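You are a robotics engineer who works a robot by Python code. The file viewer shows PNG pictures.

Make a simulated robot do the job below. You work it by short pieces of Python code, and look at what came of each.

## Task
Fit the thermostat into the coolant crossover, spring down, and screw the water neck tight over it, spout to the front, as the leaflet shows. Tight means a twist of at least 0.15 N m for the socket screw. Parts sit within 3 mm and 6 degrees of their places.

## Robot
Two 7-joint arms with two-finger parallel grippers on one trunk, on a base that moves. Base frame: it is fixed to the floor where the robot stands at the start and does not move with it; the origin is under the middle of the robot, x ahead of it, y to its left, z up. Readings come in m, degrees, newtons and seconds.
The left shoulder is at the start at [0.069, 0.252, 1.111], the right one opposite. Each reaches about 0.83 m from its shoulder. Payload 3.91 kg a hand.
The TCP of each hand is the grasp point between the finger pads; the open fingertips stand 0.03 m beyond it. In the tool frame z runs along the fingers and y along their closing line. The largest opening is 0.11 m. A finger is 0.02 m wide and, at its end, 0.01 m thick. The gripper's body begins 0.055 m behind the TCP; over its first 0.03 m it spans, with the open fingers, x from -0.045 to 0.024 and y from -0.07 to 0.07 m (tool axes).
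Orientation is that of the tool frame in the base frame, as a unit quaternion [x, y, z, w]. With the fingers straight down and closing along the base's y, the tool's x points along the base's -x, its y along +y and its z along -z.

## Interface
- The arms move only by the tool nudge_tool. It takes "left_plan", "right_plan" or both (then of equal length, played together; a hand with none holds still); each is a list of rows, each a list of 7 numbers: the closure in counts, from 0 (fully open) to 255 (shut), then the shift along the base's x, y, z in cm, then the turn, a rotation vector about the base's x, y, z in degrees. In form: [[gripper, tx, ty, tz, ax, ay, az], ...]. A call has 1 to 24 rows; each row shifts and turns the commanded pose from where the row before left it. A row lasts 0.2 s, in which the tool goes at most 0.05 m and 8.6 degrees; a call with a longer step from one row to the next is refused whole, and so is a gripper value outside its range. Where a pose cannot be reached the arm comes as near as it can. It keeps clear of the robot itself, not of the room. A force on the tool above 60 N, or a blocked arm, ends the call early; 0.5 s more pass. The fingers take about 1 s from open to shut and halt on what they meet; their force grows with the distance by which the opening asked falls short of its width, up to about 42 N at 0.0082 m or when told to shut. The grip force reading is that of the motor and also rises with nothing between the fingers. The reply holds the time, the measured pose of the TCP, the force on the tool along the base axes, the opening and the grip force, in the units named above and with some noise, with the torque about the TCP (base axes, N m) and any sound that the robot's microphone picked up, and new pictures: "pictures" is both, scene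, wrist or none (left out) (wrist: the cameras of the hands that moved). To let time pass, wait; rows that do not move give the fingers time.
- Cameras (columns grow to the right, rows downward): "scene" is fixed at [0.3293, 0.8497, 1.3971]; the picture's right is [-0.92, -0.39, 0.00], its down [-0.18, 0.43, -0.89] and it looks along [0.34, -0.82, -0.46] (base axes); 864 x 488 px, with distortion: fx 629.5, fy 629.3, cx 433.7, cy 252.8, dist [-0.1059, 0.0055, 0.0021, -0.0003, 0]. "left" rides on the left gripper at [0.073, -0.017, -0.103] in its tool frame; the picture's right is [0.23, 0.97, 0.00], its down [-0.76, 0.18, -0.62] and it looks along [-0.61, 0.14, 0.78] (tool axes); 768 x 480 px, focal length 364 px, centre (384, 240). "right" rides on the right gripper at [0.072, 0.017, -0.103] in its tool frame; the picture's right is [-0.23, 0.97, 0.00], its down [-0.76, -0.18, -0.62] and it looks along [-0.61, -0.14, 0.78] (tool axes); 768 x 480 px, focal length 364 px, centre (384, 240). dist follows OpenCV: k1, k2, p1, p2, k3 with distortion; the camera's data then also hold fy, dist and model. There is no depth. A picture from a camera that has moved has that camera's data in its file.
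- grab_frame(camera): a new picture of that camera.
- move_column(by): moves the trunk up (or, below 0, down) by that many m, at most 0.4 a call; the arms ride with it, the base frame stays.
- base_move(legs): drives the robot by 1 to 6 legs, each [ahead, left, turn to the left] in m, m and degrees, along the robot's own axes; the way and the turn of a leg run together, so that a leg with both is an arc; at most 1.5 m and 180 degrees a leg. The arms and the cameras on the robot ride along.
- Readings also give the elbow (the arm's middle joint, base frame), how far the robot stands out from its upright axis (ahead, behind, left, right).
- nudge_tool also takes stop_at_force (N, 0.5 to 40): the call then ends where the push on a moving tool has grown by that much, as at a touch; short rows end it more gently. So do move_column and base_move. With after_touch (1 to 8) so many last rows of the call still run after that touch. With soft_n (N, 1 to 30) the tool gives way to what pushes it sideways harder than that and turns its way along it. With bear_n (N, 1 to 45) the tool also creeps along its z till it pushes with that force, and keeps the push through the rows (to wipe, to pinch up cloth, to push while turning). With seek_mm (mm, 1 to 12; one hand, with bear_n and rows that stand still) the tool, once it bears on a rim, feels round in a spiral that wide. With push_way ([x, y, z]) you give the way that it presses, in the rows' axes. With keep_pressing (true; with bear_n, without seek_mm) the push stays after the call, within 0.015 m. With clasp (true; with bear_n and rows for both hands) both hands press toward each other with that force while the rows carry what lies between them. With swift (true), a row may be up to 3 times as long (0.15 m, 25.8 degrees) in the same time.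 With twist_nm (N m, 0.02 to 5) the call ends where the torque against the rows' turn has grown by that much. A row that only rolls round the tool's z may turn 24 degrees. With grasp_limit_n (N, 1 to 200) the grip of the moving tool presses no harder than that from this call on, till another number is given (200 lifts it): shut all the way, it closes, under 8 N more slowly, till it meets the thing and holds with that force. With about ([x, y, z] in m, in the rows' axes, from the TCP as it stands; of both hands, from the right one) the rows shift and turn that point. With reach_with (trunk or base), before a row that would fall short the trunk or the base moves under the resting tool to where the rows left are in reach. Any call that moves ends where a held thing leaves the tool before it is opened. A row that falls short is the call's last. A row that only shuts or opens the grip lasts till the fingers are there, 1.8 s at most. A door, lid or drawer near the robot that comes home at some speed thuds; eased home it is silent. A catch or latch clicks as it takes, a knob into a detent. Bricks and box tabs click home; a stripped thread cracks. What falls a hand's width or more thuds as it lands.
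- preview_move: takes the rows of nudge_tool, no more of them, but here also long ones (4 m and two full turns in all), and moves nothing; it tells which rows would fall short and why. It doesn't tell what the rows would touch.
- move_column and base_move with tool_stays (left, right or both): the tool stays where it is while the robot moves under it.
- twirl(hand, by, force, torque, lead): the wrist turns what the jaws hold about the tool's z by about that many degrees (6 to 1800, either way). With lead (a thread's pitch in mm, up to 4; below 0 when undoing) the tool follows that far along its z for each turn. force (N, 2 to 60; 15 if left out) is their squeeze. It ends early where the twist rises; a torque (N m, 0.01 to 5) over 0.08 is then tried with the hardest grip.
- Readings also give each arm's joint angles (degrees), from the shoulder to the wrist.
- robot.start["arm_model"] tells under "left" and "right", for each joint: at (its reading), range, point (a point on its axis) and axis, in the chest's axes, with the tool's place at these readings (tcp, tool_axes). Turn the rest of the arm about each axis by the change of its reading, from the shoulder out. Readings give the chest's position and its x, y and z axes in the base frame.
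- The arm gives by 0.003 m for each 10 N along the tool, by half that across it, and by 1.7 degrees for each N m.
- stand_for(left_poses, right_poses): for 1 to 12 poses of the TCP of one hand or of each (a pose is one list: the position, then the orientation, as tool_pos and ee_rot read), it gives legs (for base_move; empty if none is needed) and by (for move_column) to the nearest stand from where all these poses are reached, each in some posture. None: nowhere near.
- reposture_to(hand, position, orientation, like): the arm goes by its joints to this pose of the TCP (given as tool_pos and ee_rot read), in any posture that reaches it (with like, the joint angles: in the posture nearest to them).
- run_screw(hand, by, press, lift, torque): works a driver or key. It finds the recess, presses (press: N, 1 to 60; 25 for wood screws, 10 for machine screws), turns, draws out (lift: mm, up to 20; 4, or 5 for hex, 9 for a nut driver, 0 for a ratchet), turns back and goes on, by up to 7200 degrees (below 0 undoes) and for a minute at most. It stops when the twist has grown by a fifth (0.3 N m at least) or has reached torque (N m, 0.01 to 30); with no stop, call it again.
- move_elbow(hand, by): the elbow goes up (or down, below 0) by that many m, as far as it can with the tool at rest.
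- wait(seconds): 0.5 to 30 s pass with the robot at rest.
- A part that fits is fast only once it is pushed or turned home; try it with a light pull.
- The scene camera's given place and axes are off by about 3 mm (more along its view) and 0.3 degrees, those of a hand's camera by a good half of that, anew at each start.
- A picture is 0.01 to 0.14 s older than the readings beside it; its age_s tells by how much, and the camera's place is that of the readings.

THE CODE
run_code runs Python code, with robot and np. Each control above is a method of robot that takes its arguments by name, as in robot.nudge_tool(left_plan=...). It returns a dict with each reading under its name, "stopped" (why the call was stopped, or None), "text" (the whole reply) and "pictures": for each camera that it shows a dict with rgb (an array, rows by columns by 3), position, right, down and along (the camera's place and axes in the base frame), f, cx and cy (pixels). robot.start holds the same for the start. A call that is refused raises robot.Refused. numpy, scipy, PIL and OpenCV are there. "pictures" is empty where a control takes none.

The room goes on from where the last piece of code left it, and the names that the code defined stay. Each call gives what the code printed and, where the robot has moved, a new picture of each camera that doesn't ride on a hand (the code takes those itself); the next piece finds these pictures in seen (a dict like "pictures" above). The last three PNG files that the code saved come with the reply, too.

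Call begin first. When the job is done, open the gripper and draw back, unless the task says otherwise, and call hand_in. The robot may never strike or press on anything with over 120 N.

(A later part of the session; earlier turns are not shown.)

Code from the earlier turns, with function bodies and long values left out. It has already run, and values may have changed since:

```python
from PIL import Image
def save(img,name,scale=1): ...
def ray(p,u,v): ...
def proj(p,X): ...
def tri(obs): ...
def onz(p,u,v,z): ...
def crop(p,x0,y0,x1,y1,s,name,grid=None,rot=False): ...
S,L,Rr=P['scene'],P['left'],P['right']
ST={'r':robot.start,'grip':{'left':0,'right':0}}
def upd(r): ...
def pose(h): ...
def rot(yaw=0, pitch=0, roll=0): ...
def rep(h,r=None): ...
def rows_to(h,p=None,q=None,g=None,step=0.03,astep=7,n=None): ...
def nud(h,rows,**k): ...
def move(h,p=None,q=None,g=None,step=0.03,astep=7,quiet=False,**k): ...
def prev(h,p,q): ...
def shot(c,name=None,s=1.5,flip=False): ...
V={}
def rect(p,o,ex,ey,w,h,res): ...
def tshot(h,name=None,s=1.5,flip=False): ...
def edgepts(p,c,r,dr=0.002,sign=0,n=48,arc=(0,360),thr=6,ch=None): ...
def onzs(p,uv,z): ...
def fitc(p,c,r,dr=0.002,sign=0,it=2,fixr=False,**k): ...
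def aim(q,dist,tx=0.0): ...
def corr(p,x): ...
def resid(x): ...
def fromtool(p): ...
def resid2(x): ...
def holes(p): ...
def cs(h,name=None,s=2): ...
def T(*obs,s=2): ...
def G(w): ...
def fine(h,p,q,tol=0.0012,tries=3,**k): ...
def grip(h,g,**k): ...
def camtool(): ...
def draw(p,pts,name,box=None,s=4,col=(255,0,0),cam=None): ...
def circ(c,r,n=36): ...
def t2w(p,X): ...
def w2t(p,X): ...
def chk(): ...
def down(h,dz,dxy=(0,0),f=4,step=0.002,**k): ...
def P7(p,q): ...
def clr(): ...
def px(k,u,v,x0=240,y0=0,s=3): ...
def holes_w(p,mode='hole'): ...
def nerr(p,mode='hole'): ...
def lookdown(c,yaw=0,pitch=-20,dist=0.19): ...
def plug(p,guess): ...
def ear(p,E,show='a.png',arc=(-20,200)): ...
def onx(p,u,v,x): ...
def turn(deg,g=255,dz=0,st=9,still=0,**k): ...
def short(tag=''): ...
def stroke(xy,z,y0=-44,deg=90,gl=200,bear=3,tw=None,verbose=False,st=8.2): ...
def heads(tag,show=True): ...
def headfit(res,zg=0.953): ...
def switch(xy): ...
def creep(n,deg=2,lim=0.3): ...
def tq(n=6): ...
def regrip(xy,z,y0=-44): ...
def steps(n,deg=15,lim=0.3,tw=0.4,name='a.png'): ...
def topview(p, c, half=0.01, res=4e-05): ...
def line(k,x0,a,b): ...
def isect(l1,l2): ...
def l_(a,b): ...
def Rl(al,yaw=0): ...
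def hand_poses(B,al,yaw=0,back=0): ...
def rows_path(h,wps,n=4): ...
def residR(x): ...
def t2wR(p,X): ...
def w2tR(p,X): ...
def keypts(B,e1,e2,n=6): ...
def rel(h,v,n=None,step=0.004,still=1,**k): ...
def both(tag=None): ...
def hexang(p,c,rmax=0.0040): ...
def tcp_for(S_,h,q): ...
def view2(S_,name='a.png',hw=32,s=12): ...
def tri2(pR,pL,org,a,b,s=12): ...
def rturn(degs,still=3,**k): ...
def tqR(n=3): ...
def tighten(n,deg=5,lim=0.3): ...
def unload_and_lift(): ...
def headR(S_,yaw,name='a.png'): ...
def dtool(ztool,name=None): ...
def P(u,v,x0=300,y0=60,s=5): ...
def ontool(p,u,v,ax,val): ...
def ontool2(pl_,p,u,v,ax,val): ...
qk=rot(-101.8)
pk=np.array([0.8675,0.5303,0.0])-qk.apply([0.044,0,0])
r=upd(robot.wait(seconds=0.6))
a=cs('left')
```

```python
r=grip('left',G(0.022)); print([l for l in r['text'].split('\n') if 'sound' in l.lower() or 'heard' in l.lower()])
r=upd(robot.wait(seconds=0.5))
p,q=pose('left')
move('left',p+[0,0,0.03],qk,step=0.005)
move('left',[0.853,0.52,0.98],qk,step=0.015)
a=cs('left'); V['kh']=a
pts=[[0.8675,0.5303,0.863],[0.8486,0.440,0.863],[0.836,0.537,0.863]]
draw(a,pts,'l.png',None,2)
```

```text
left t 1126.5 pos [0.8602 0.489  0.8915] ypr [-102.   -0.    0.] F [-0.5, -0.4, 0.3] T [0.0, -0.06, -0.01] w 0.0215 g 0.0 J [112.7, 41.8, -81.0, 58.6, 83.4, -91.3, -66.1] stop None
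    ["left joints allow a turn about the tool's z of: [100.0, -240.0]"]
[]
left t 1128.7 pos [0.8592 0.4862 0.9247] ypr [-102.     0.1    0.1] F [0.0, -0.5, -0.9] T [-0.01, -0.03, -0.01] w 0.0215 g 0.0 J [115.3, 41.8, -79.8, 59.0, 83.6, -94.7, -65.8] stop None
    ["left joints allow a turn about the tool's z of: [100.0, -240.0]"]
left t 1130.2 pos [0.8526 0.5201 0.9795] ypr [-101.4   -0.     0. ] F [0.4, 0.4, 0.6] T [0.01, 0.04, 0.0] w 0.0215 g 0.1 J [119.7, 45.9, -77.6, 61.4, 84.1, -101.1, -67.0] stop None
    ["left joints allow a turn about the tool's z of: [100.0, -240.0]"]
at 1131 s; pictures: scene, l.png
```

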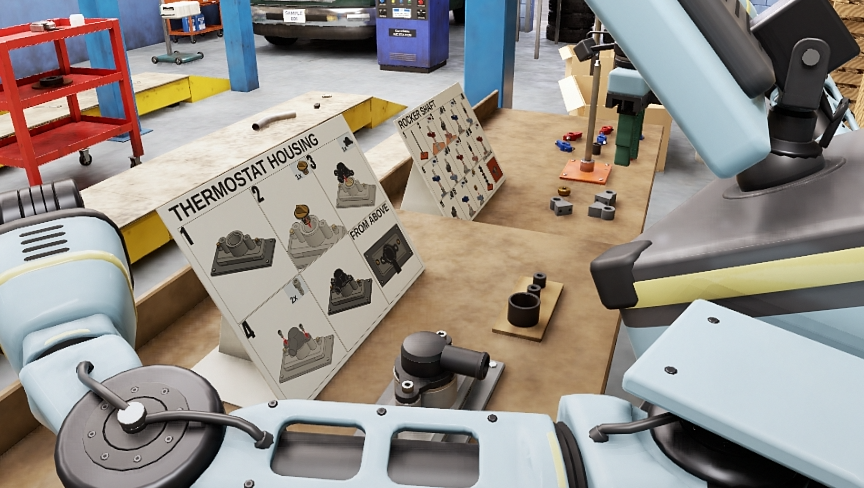

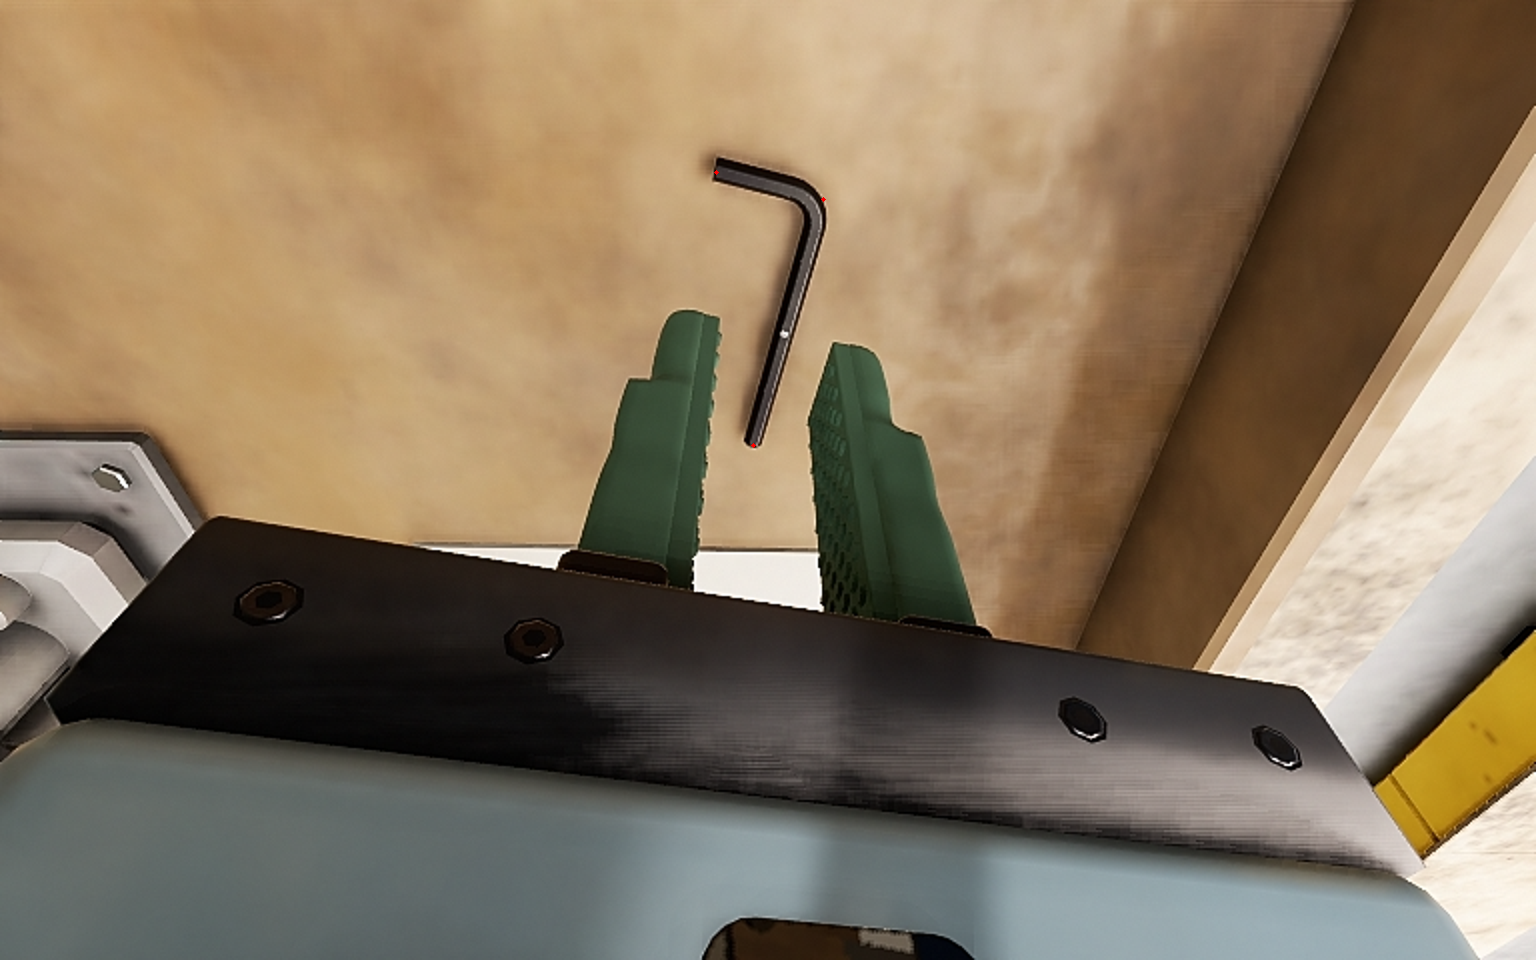

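```python
move('left',[0.76,0.54,1.05],qk,step=0.02)
move('left',[0.60,0.46,1.10],rot(-95),step=0.02)
grip('left',0); grip('right',0)
a=cs('left'); V['fin1']=a; save(a['rgb'],'l.png',2)
```

```text
left t 1132.4 pos [0.7607 0.5431 1.0475] ypr [-102.    -0.2   -0. ] F [0.3, 0.1, 0.2] T [0.02, 0.02, 0.01] w 0.0215 g 0.1 J [123.5, 59.6, -73.4, 88.0, 91.4, -110.5, -53.5] stop None
    ["left joints allow a turn about the tool's z of: [110.0, -220.0]"]
left t 1134.8 pos [0.5973 0.4612 1.1005] ypr [-94.8   0.1   0.1] F [-0.3, -0.2, -0.2] T [0.0, -0.01, -0.01] w 0.0215 g 0.0 J [142.4, 59.7, -82.3, 118.1, 114.1, -108.1, -12.1] stop None
    ["left joints allow a turn about the tool's z of: [160.0, -190.0]"]
left t 1136.0 pos [0.5977 0.4591 1.0998] ypr [-94.8   0.1   0.1] F [0.9, 0.3, 0.1] T [-0.02, 0.0, 0.01] w 0.11 g 0.0 J [142.1, 59.6, -82.2, 118.0, 114.0, -108.0, -12.1] stop None
    ["left joints allow a turn about the tool's z of: [160.0, -190.0]"]
right t 1137.2 pos [ 0.3976 -0.0285  1.1369] ypr [170.5  -0.1  -0.2] F [0.1, 0.2, -0.4] T [-0.05, 0.01, 0.01] w 0.1101 g 0.0 J [154.1, 55.5, -88.3, 118.5, -57.4, 106.0, 57.9] stop None
    ["right joints allow a turn about the tool's z of: [120.0, -230.0]"]
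at 1138 s; pictures: scene, l.png
```

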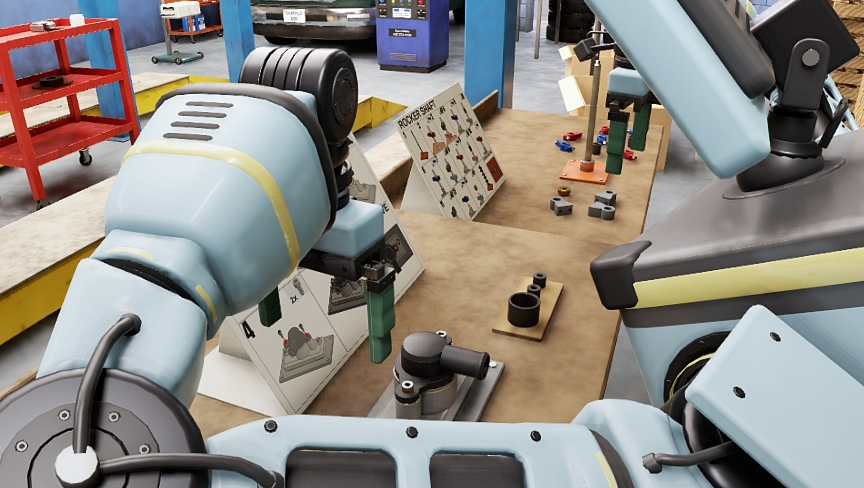

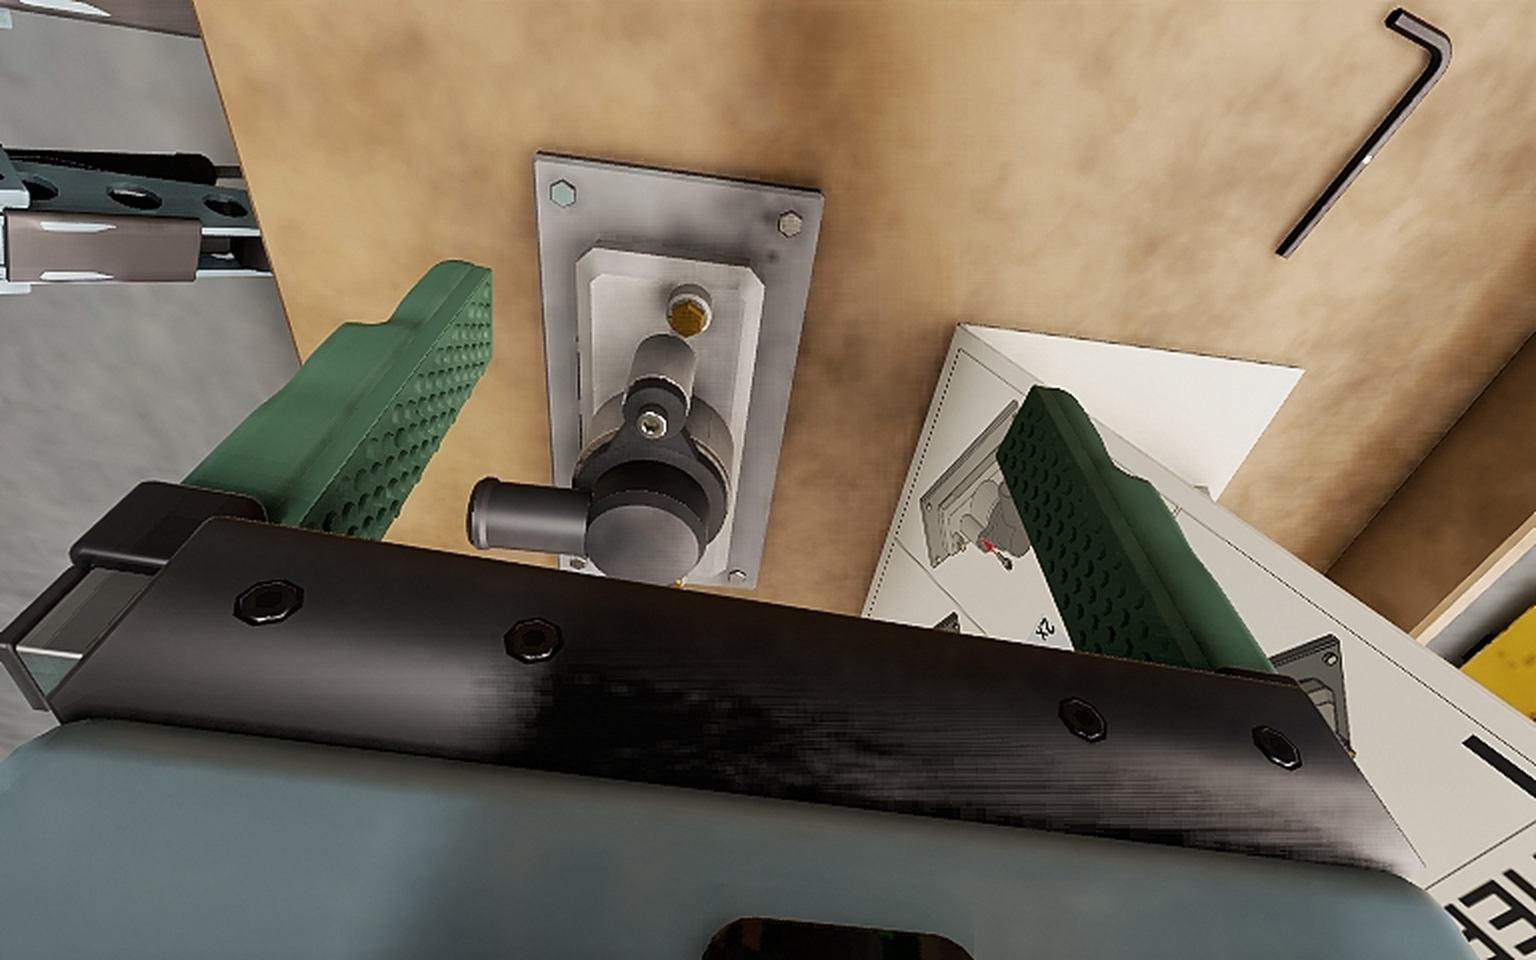

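```python
r=upd(robot.base_move(legs=[[-0.20,-0.18,0]])); rep('left'); rep('right'); print(r['stopped'])
print([l for l in r['text'].split('\n') if 'heading' in l])
s=robot.grab_frame(camera='scene')['pictures']['scene']
S0=S['rgb'] if isinstance(S,dict) else S
Image.fromarray(np.vstack([S0,s['rgb']])).resize((1296,1464),Image.LANCZOS).save('cmp.png')
crop(s,320,300,520,488,6,'asm.png')
```

```text
left t 1140.3 pos [0.3427 0.3584 1.1012] ypr [-94.9  -0.1  -0.1] F [0.4, 0.6, 0.0] T [0.0, -0.03, 0.01] w 0.11 g 0.1 J [142.2, 59.6, -82.2, 117.9, 114.1, -108.1, -12.1] stop None
right t 1140.3 pos [ 0.1408 -0.1292  1.1386] ypr [170.5  -0.1  -0.2] F [0.3, -1.0, 0.4] T [0.0, -0.02, -0.01] w 0.1101 g 0.0 J [154.1, 55.5, -88.3, 118.5, -57.3, 106.0, 57.9] stop None
None
['robot x, y, heading: [-0.1329, 0.2302, -20.0]']
at 1140 s; pictures: scene, cmp.png, asm.png
```

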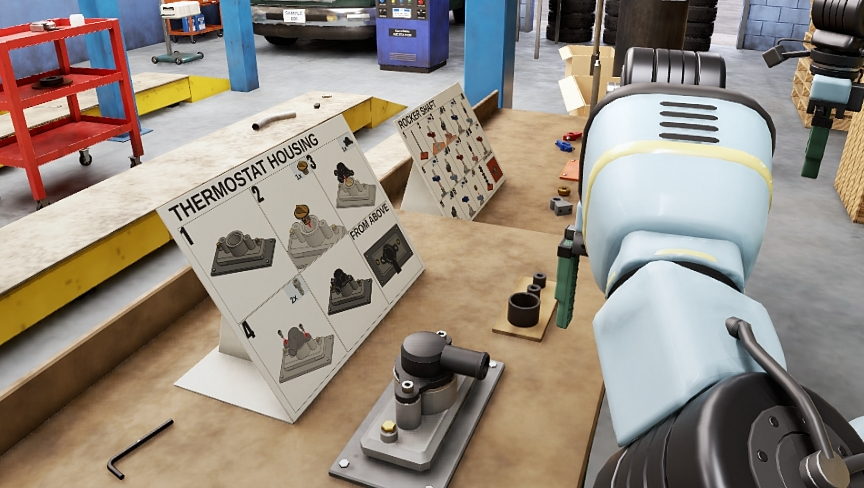

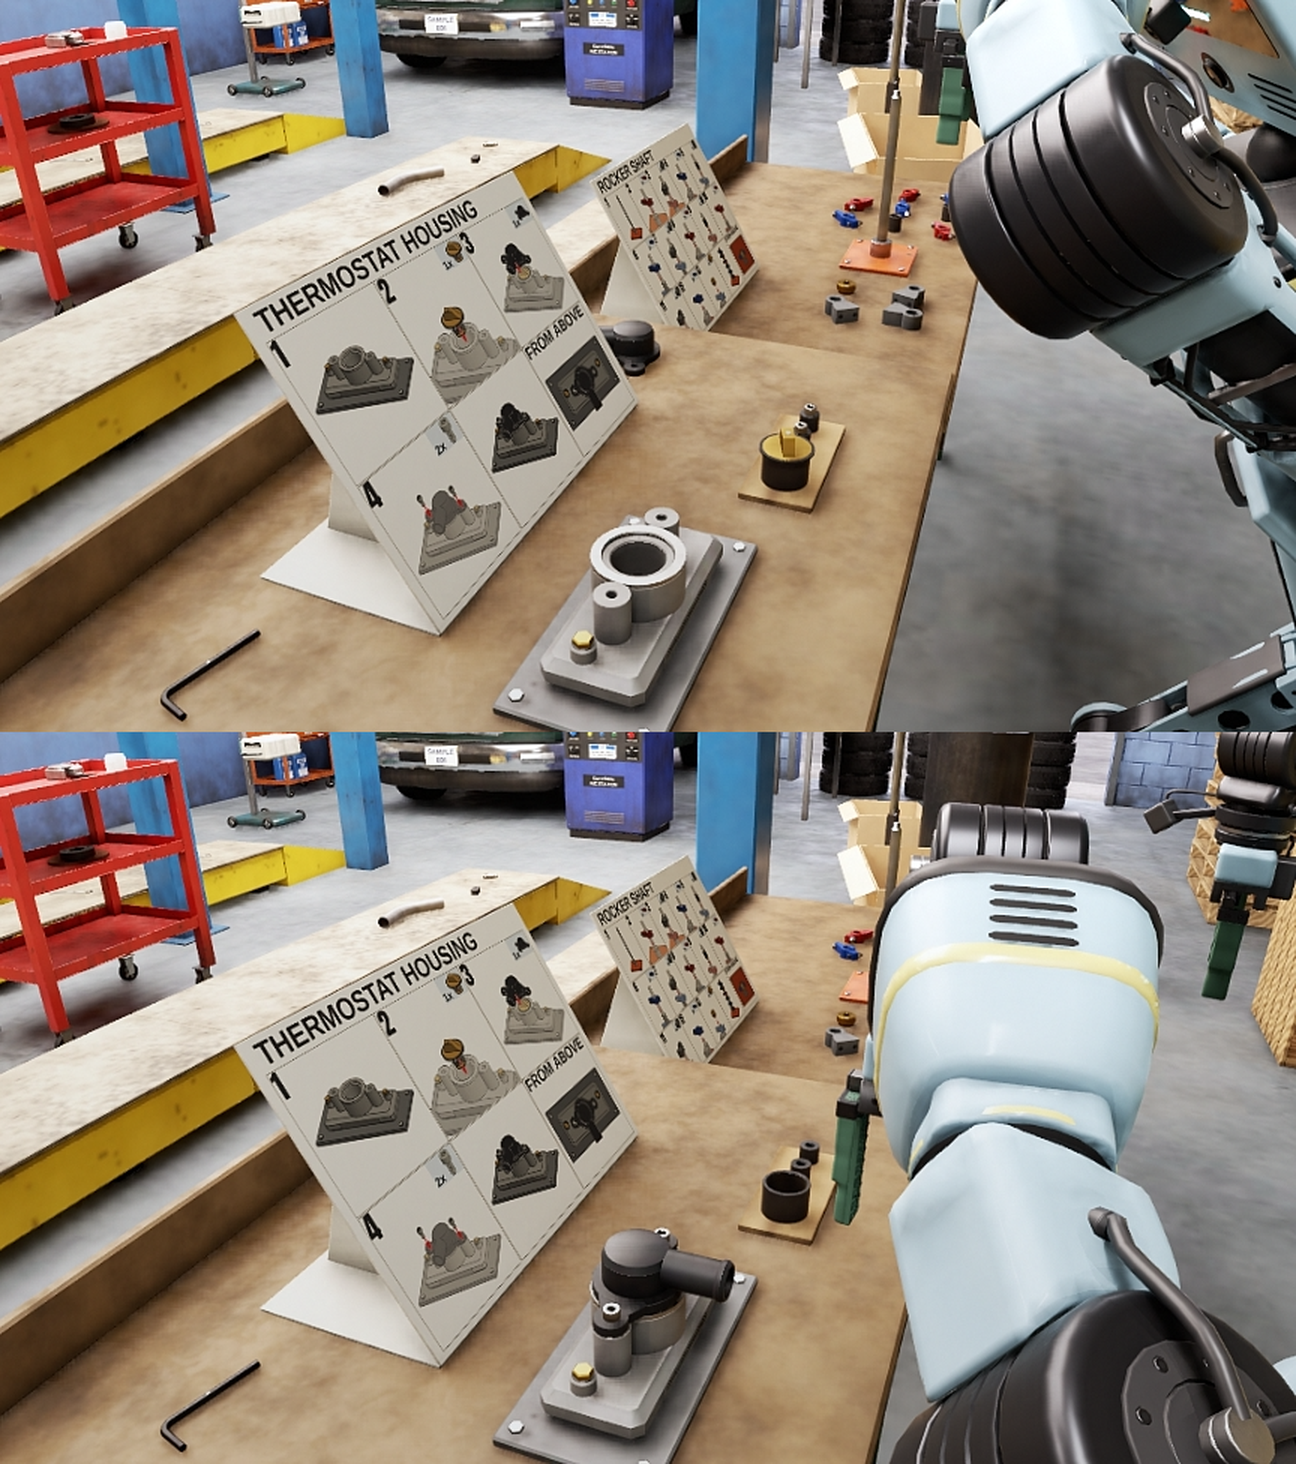

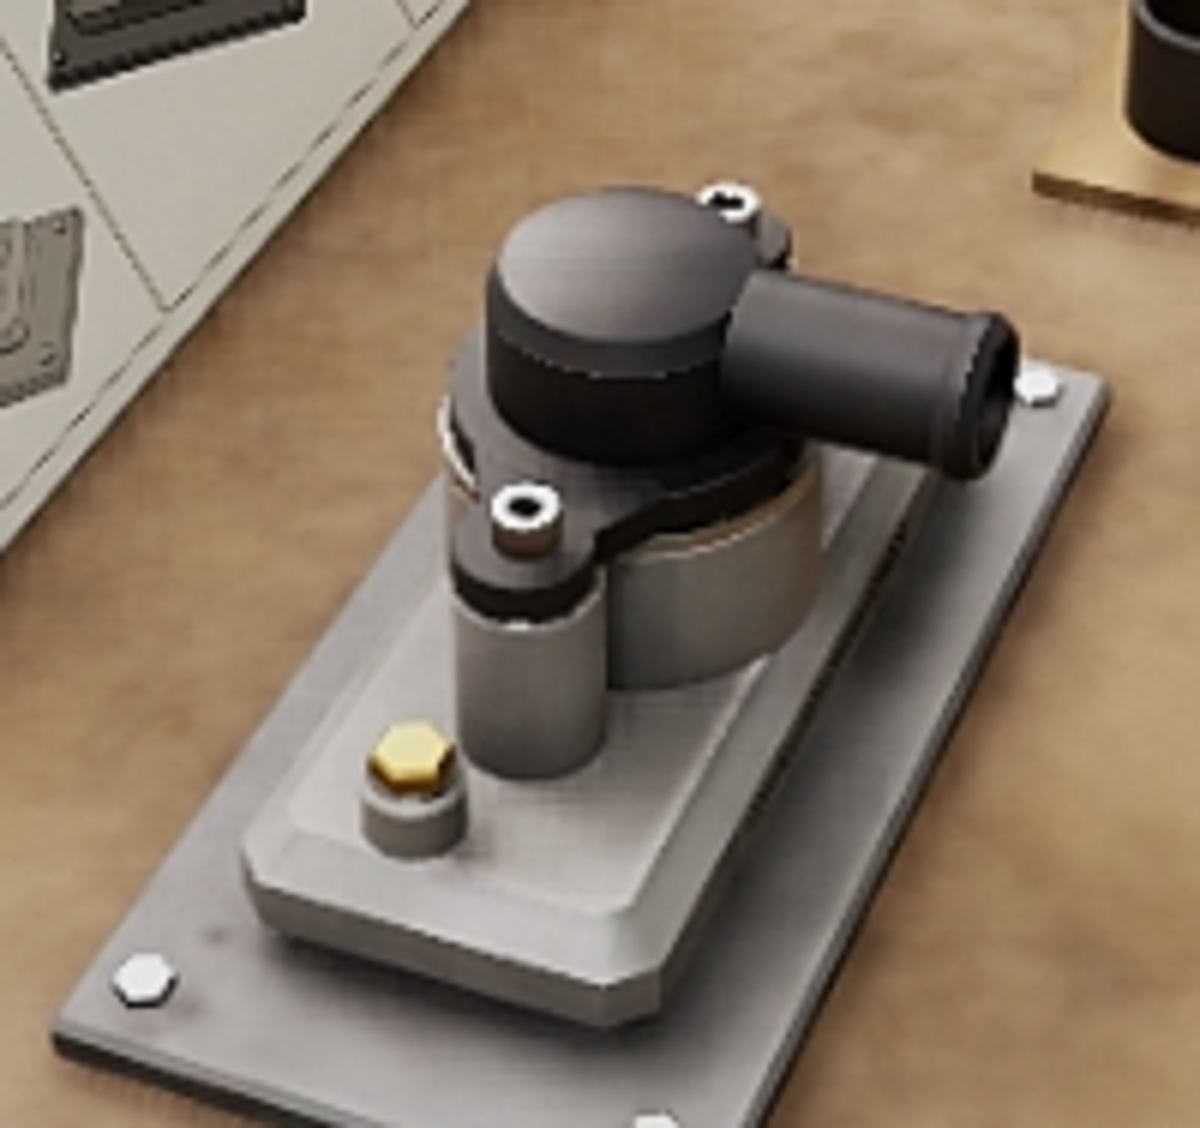

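Request:
hand_in()

```text
Handed in.
```

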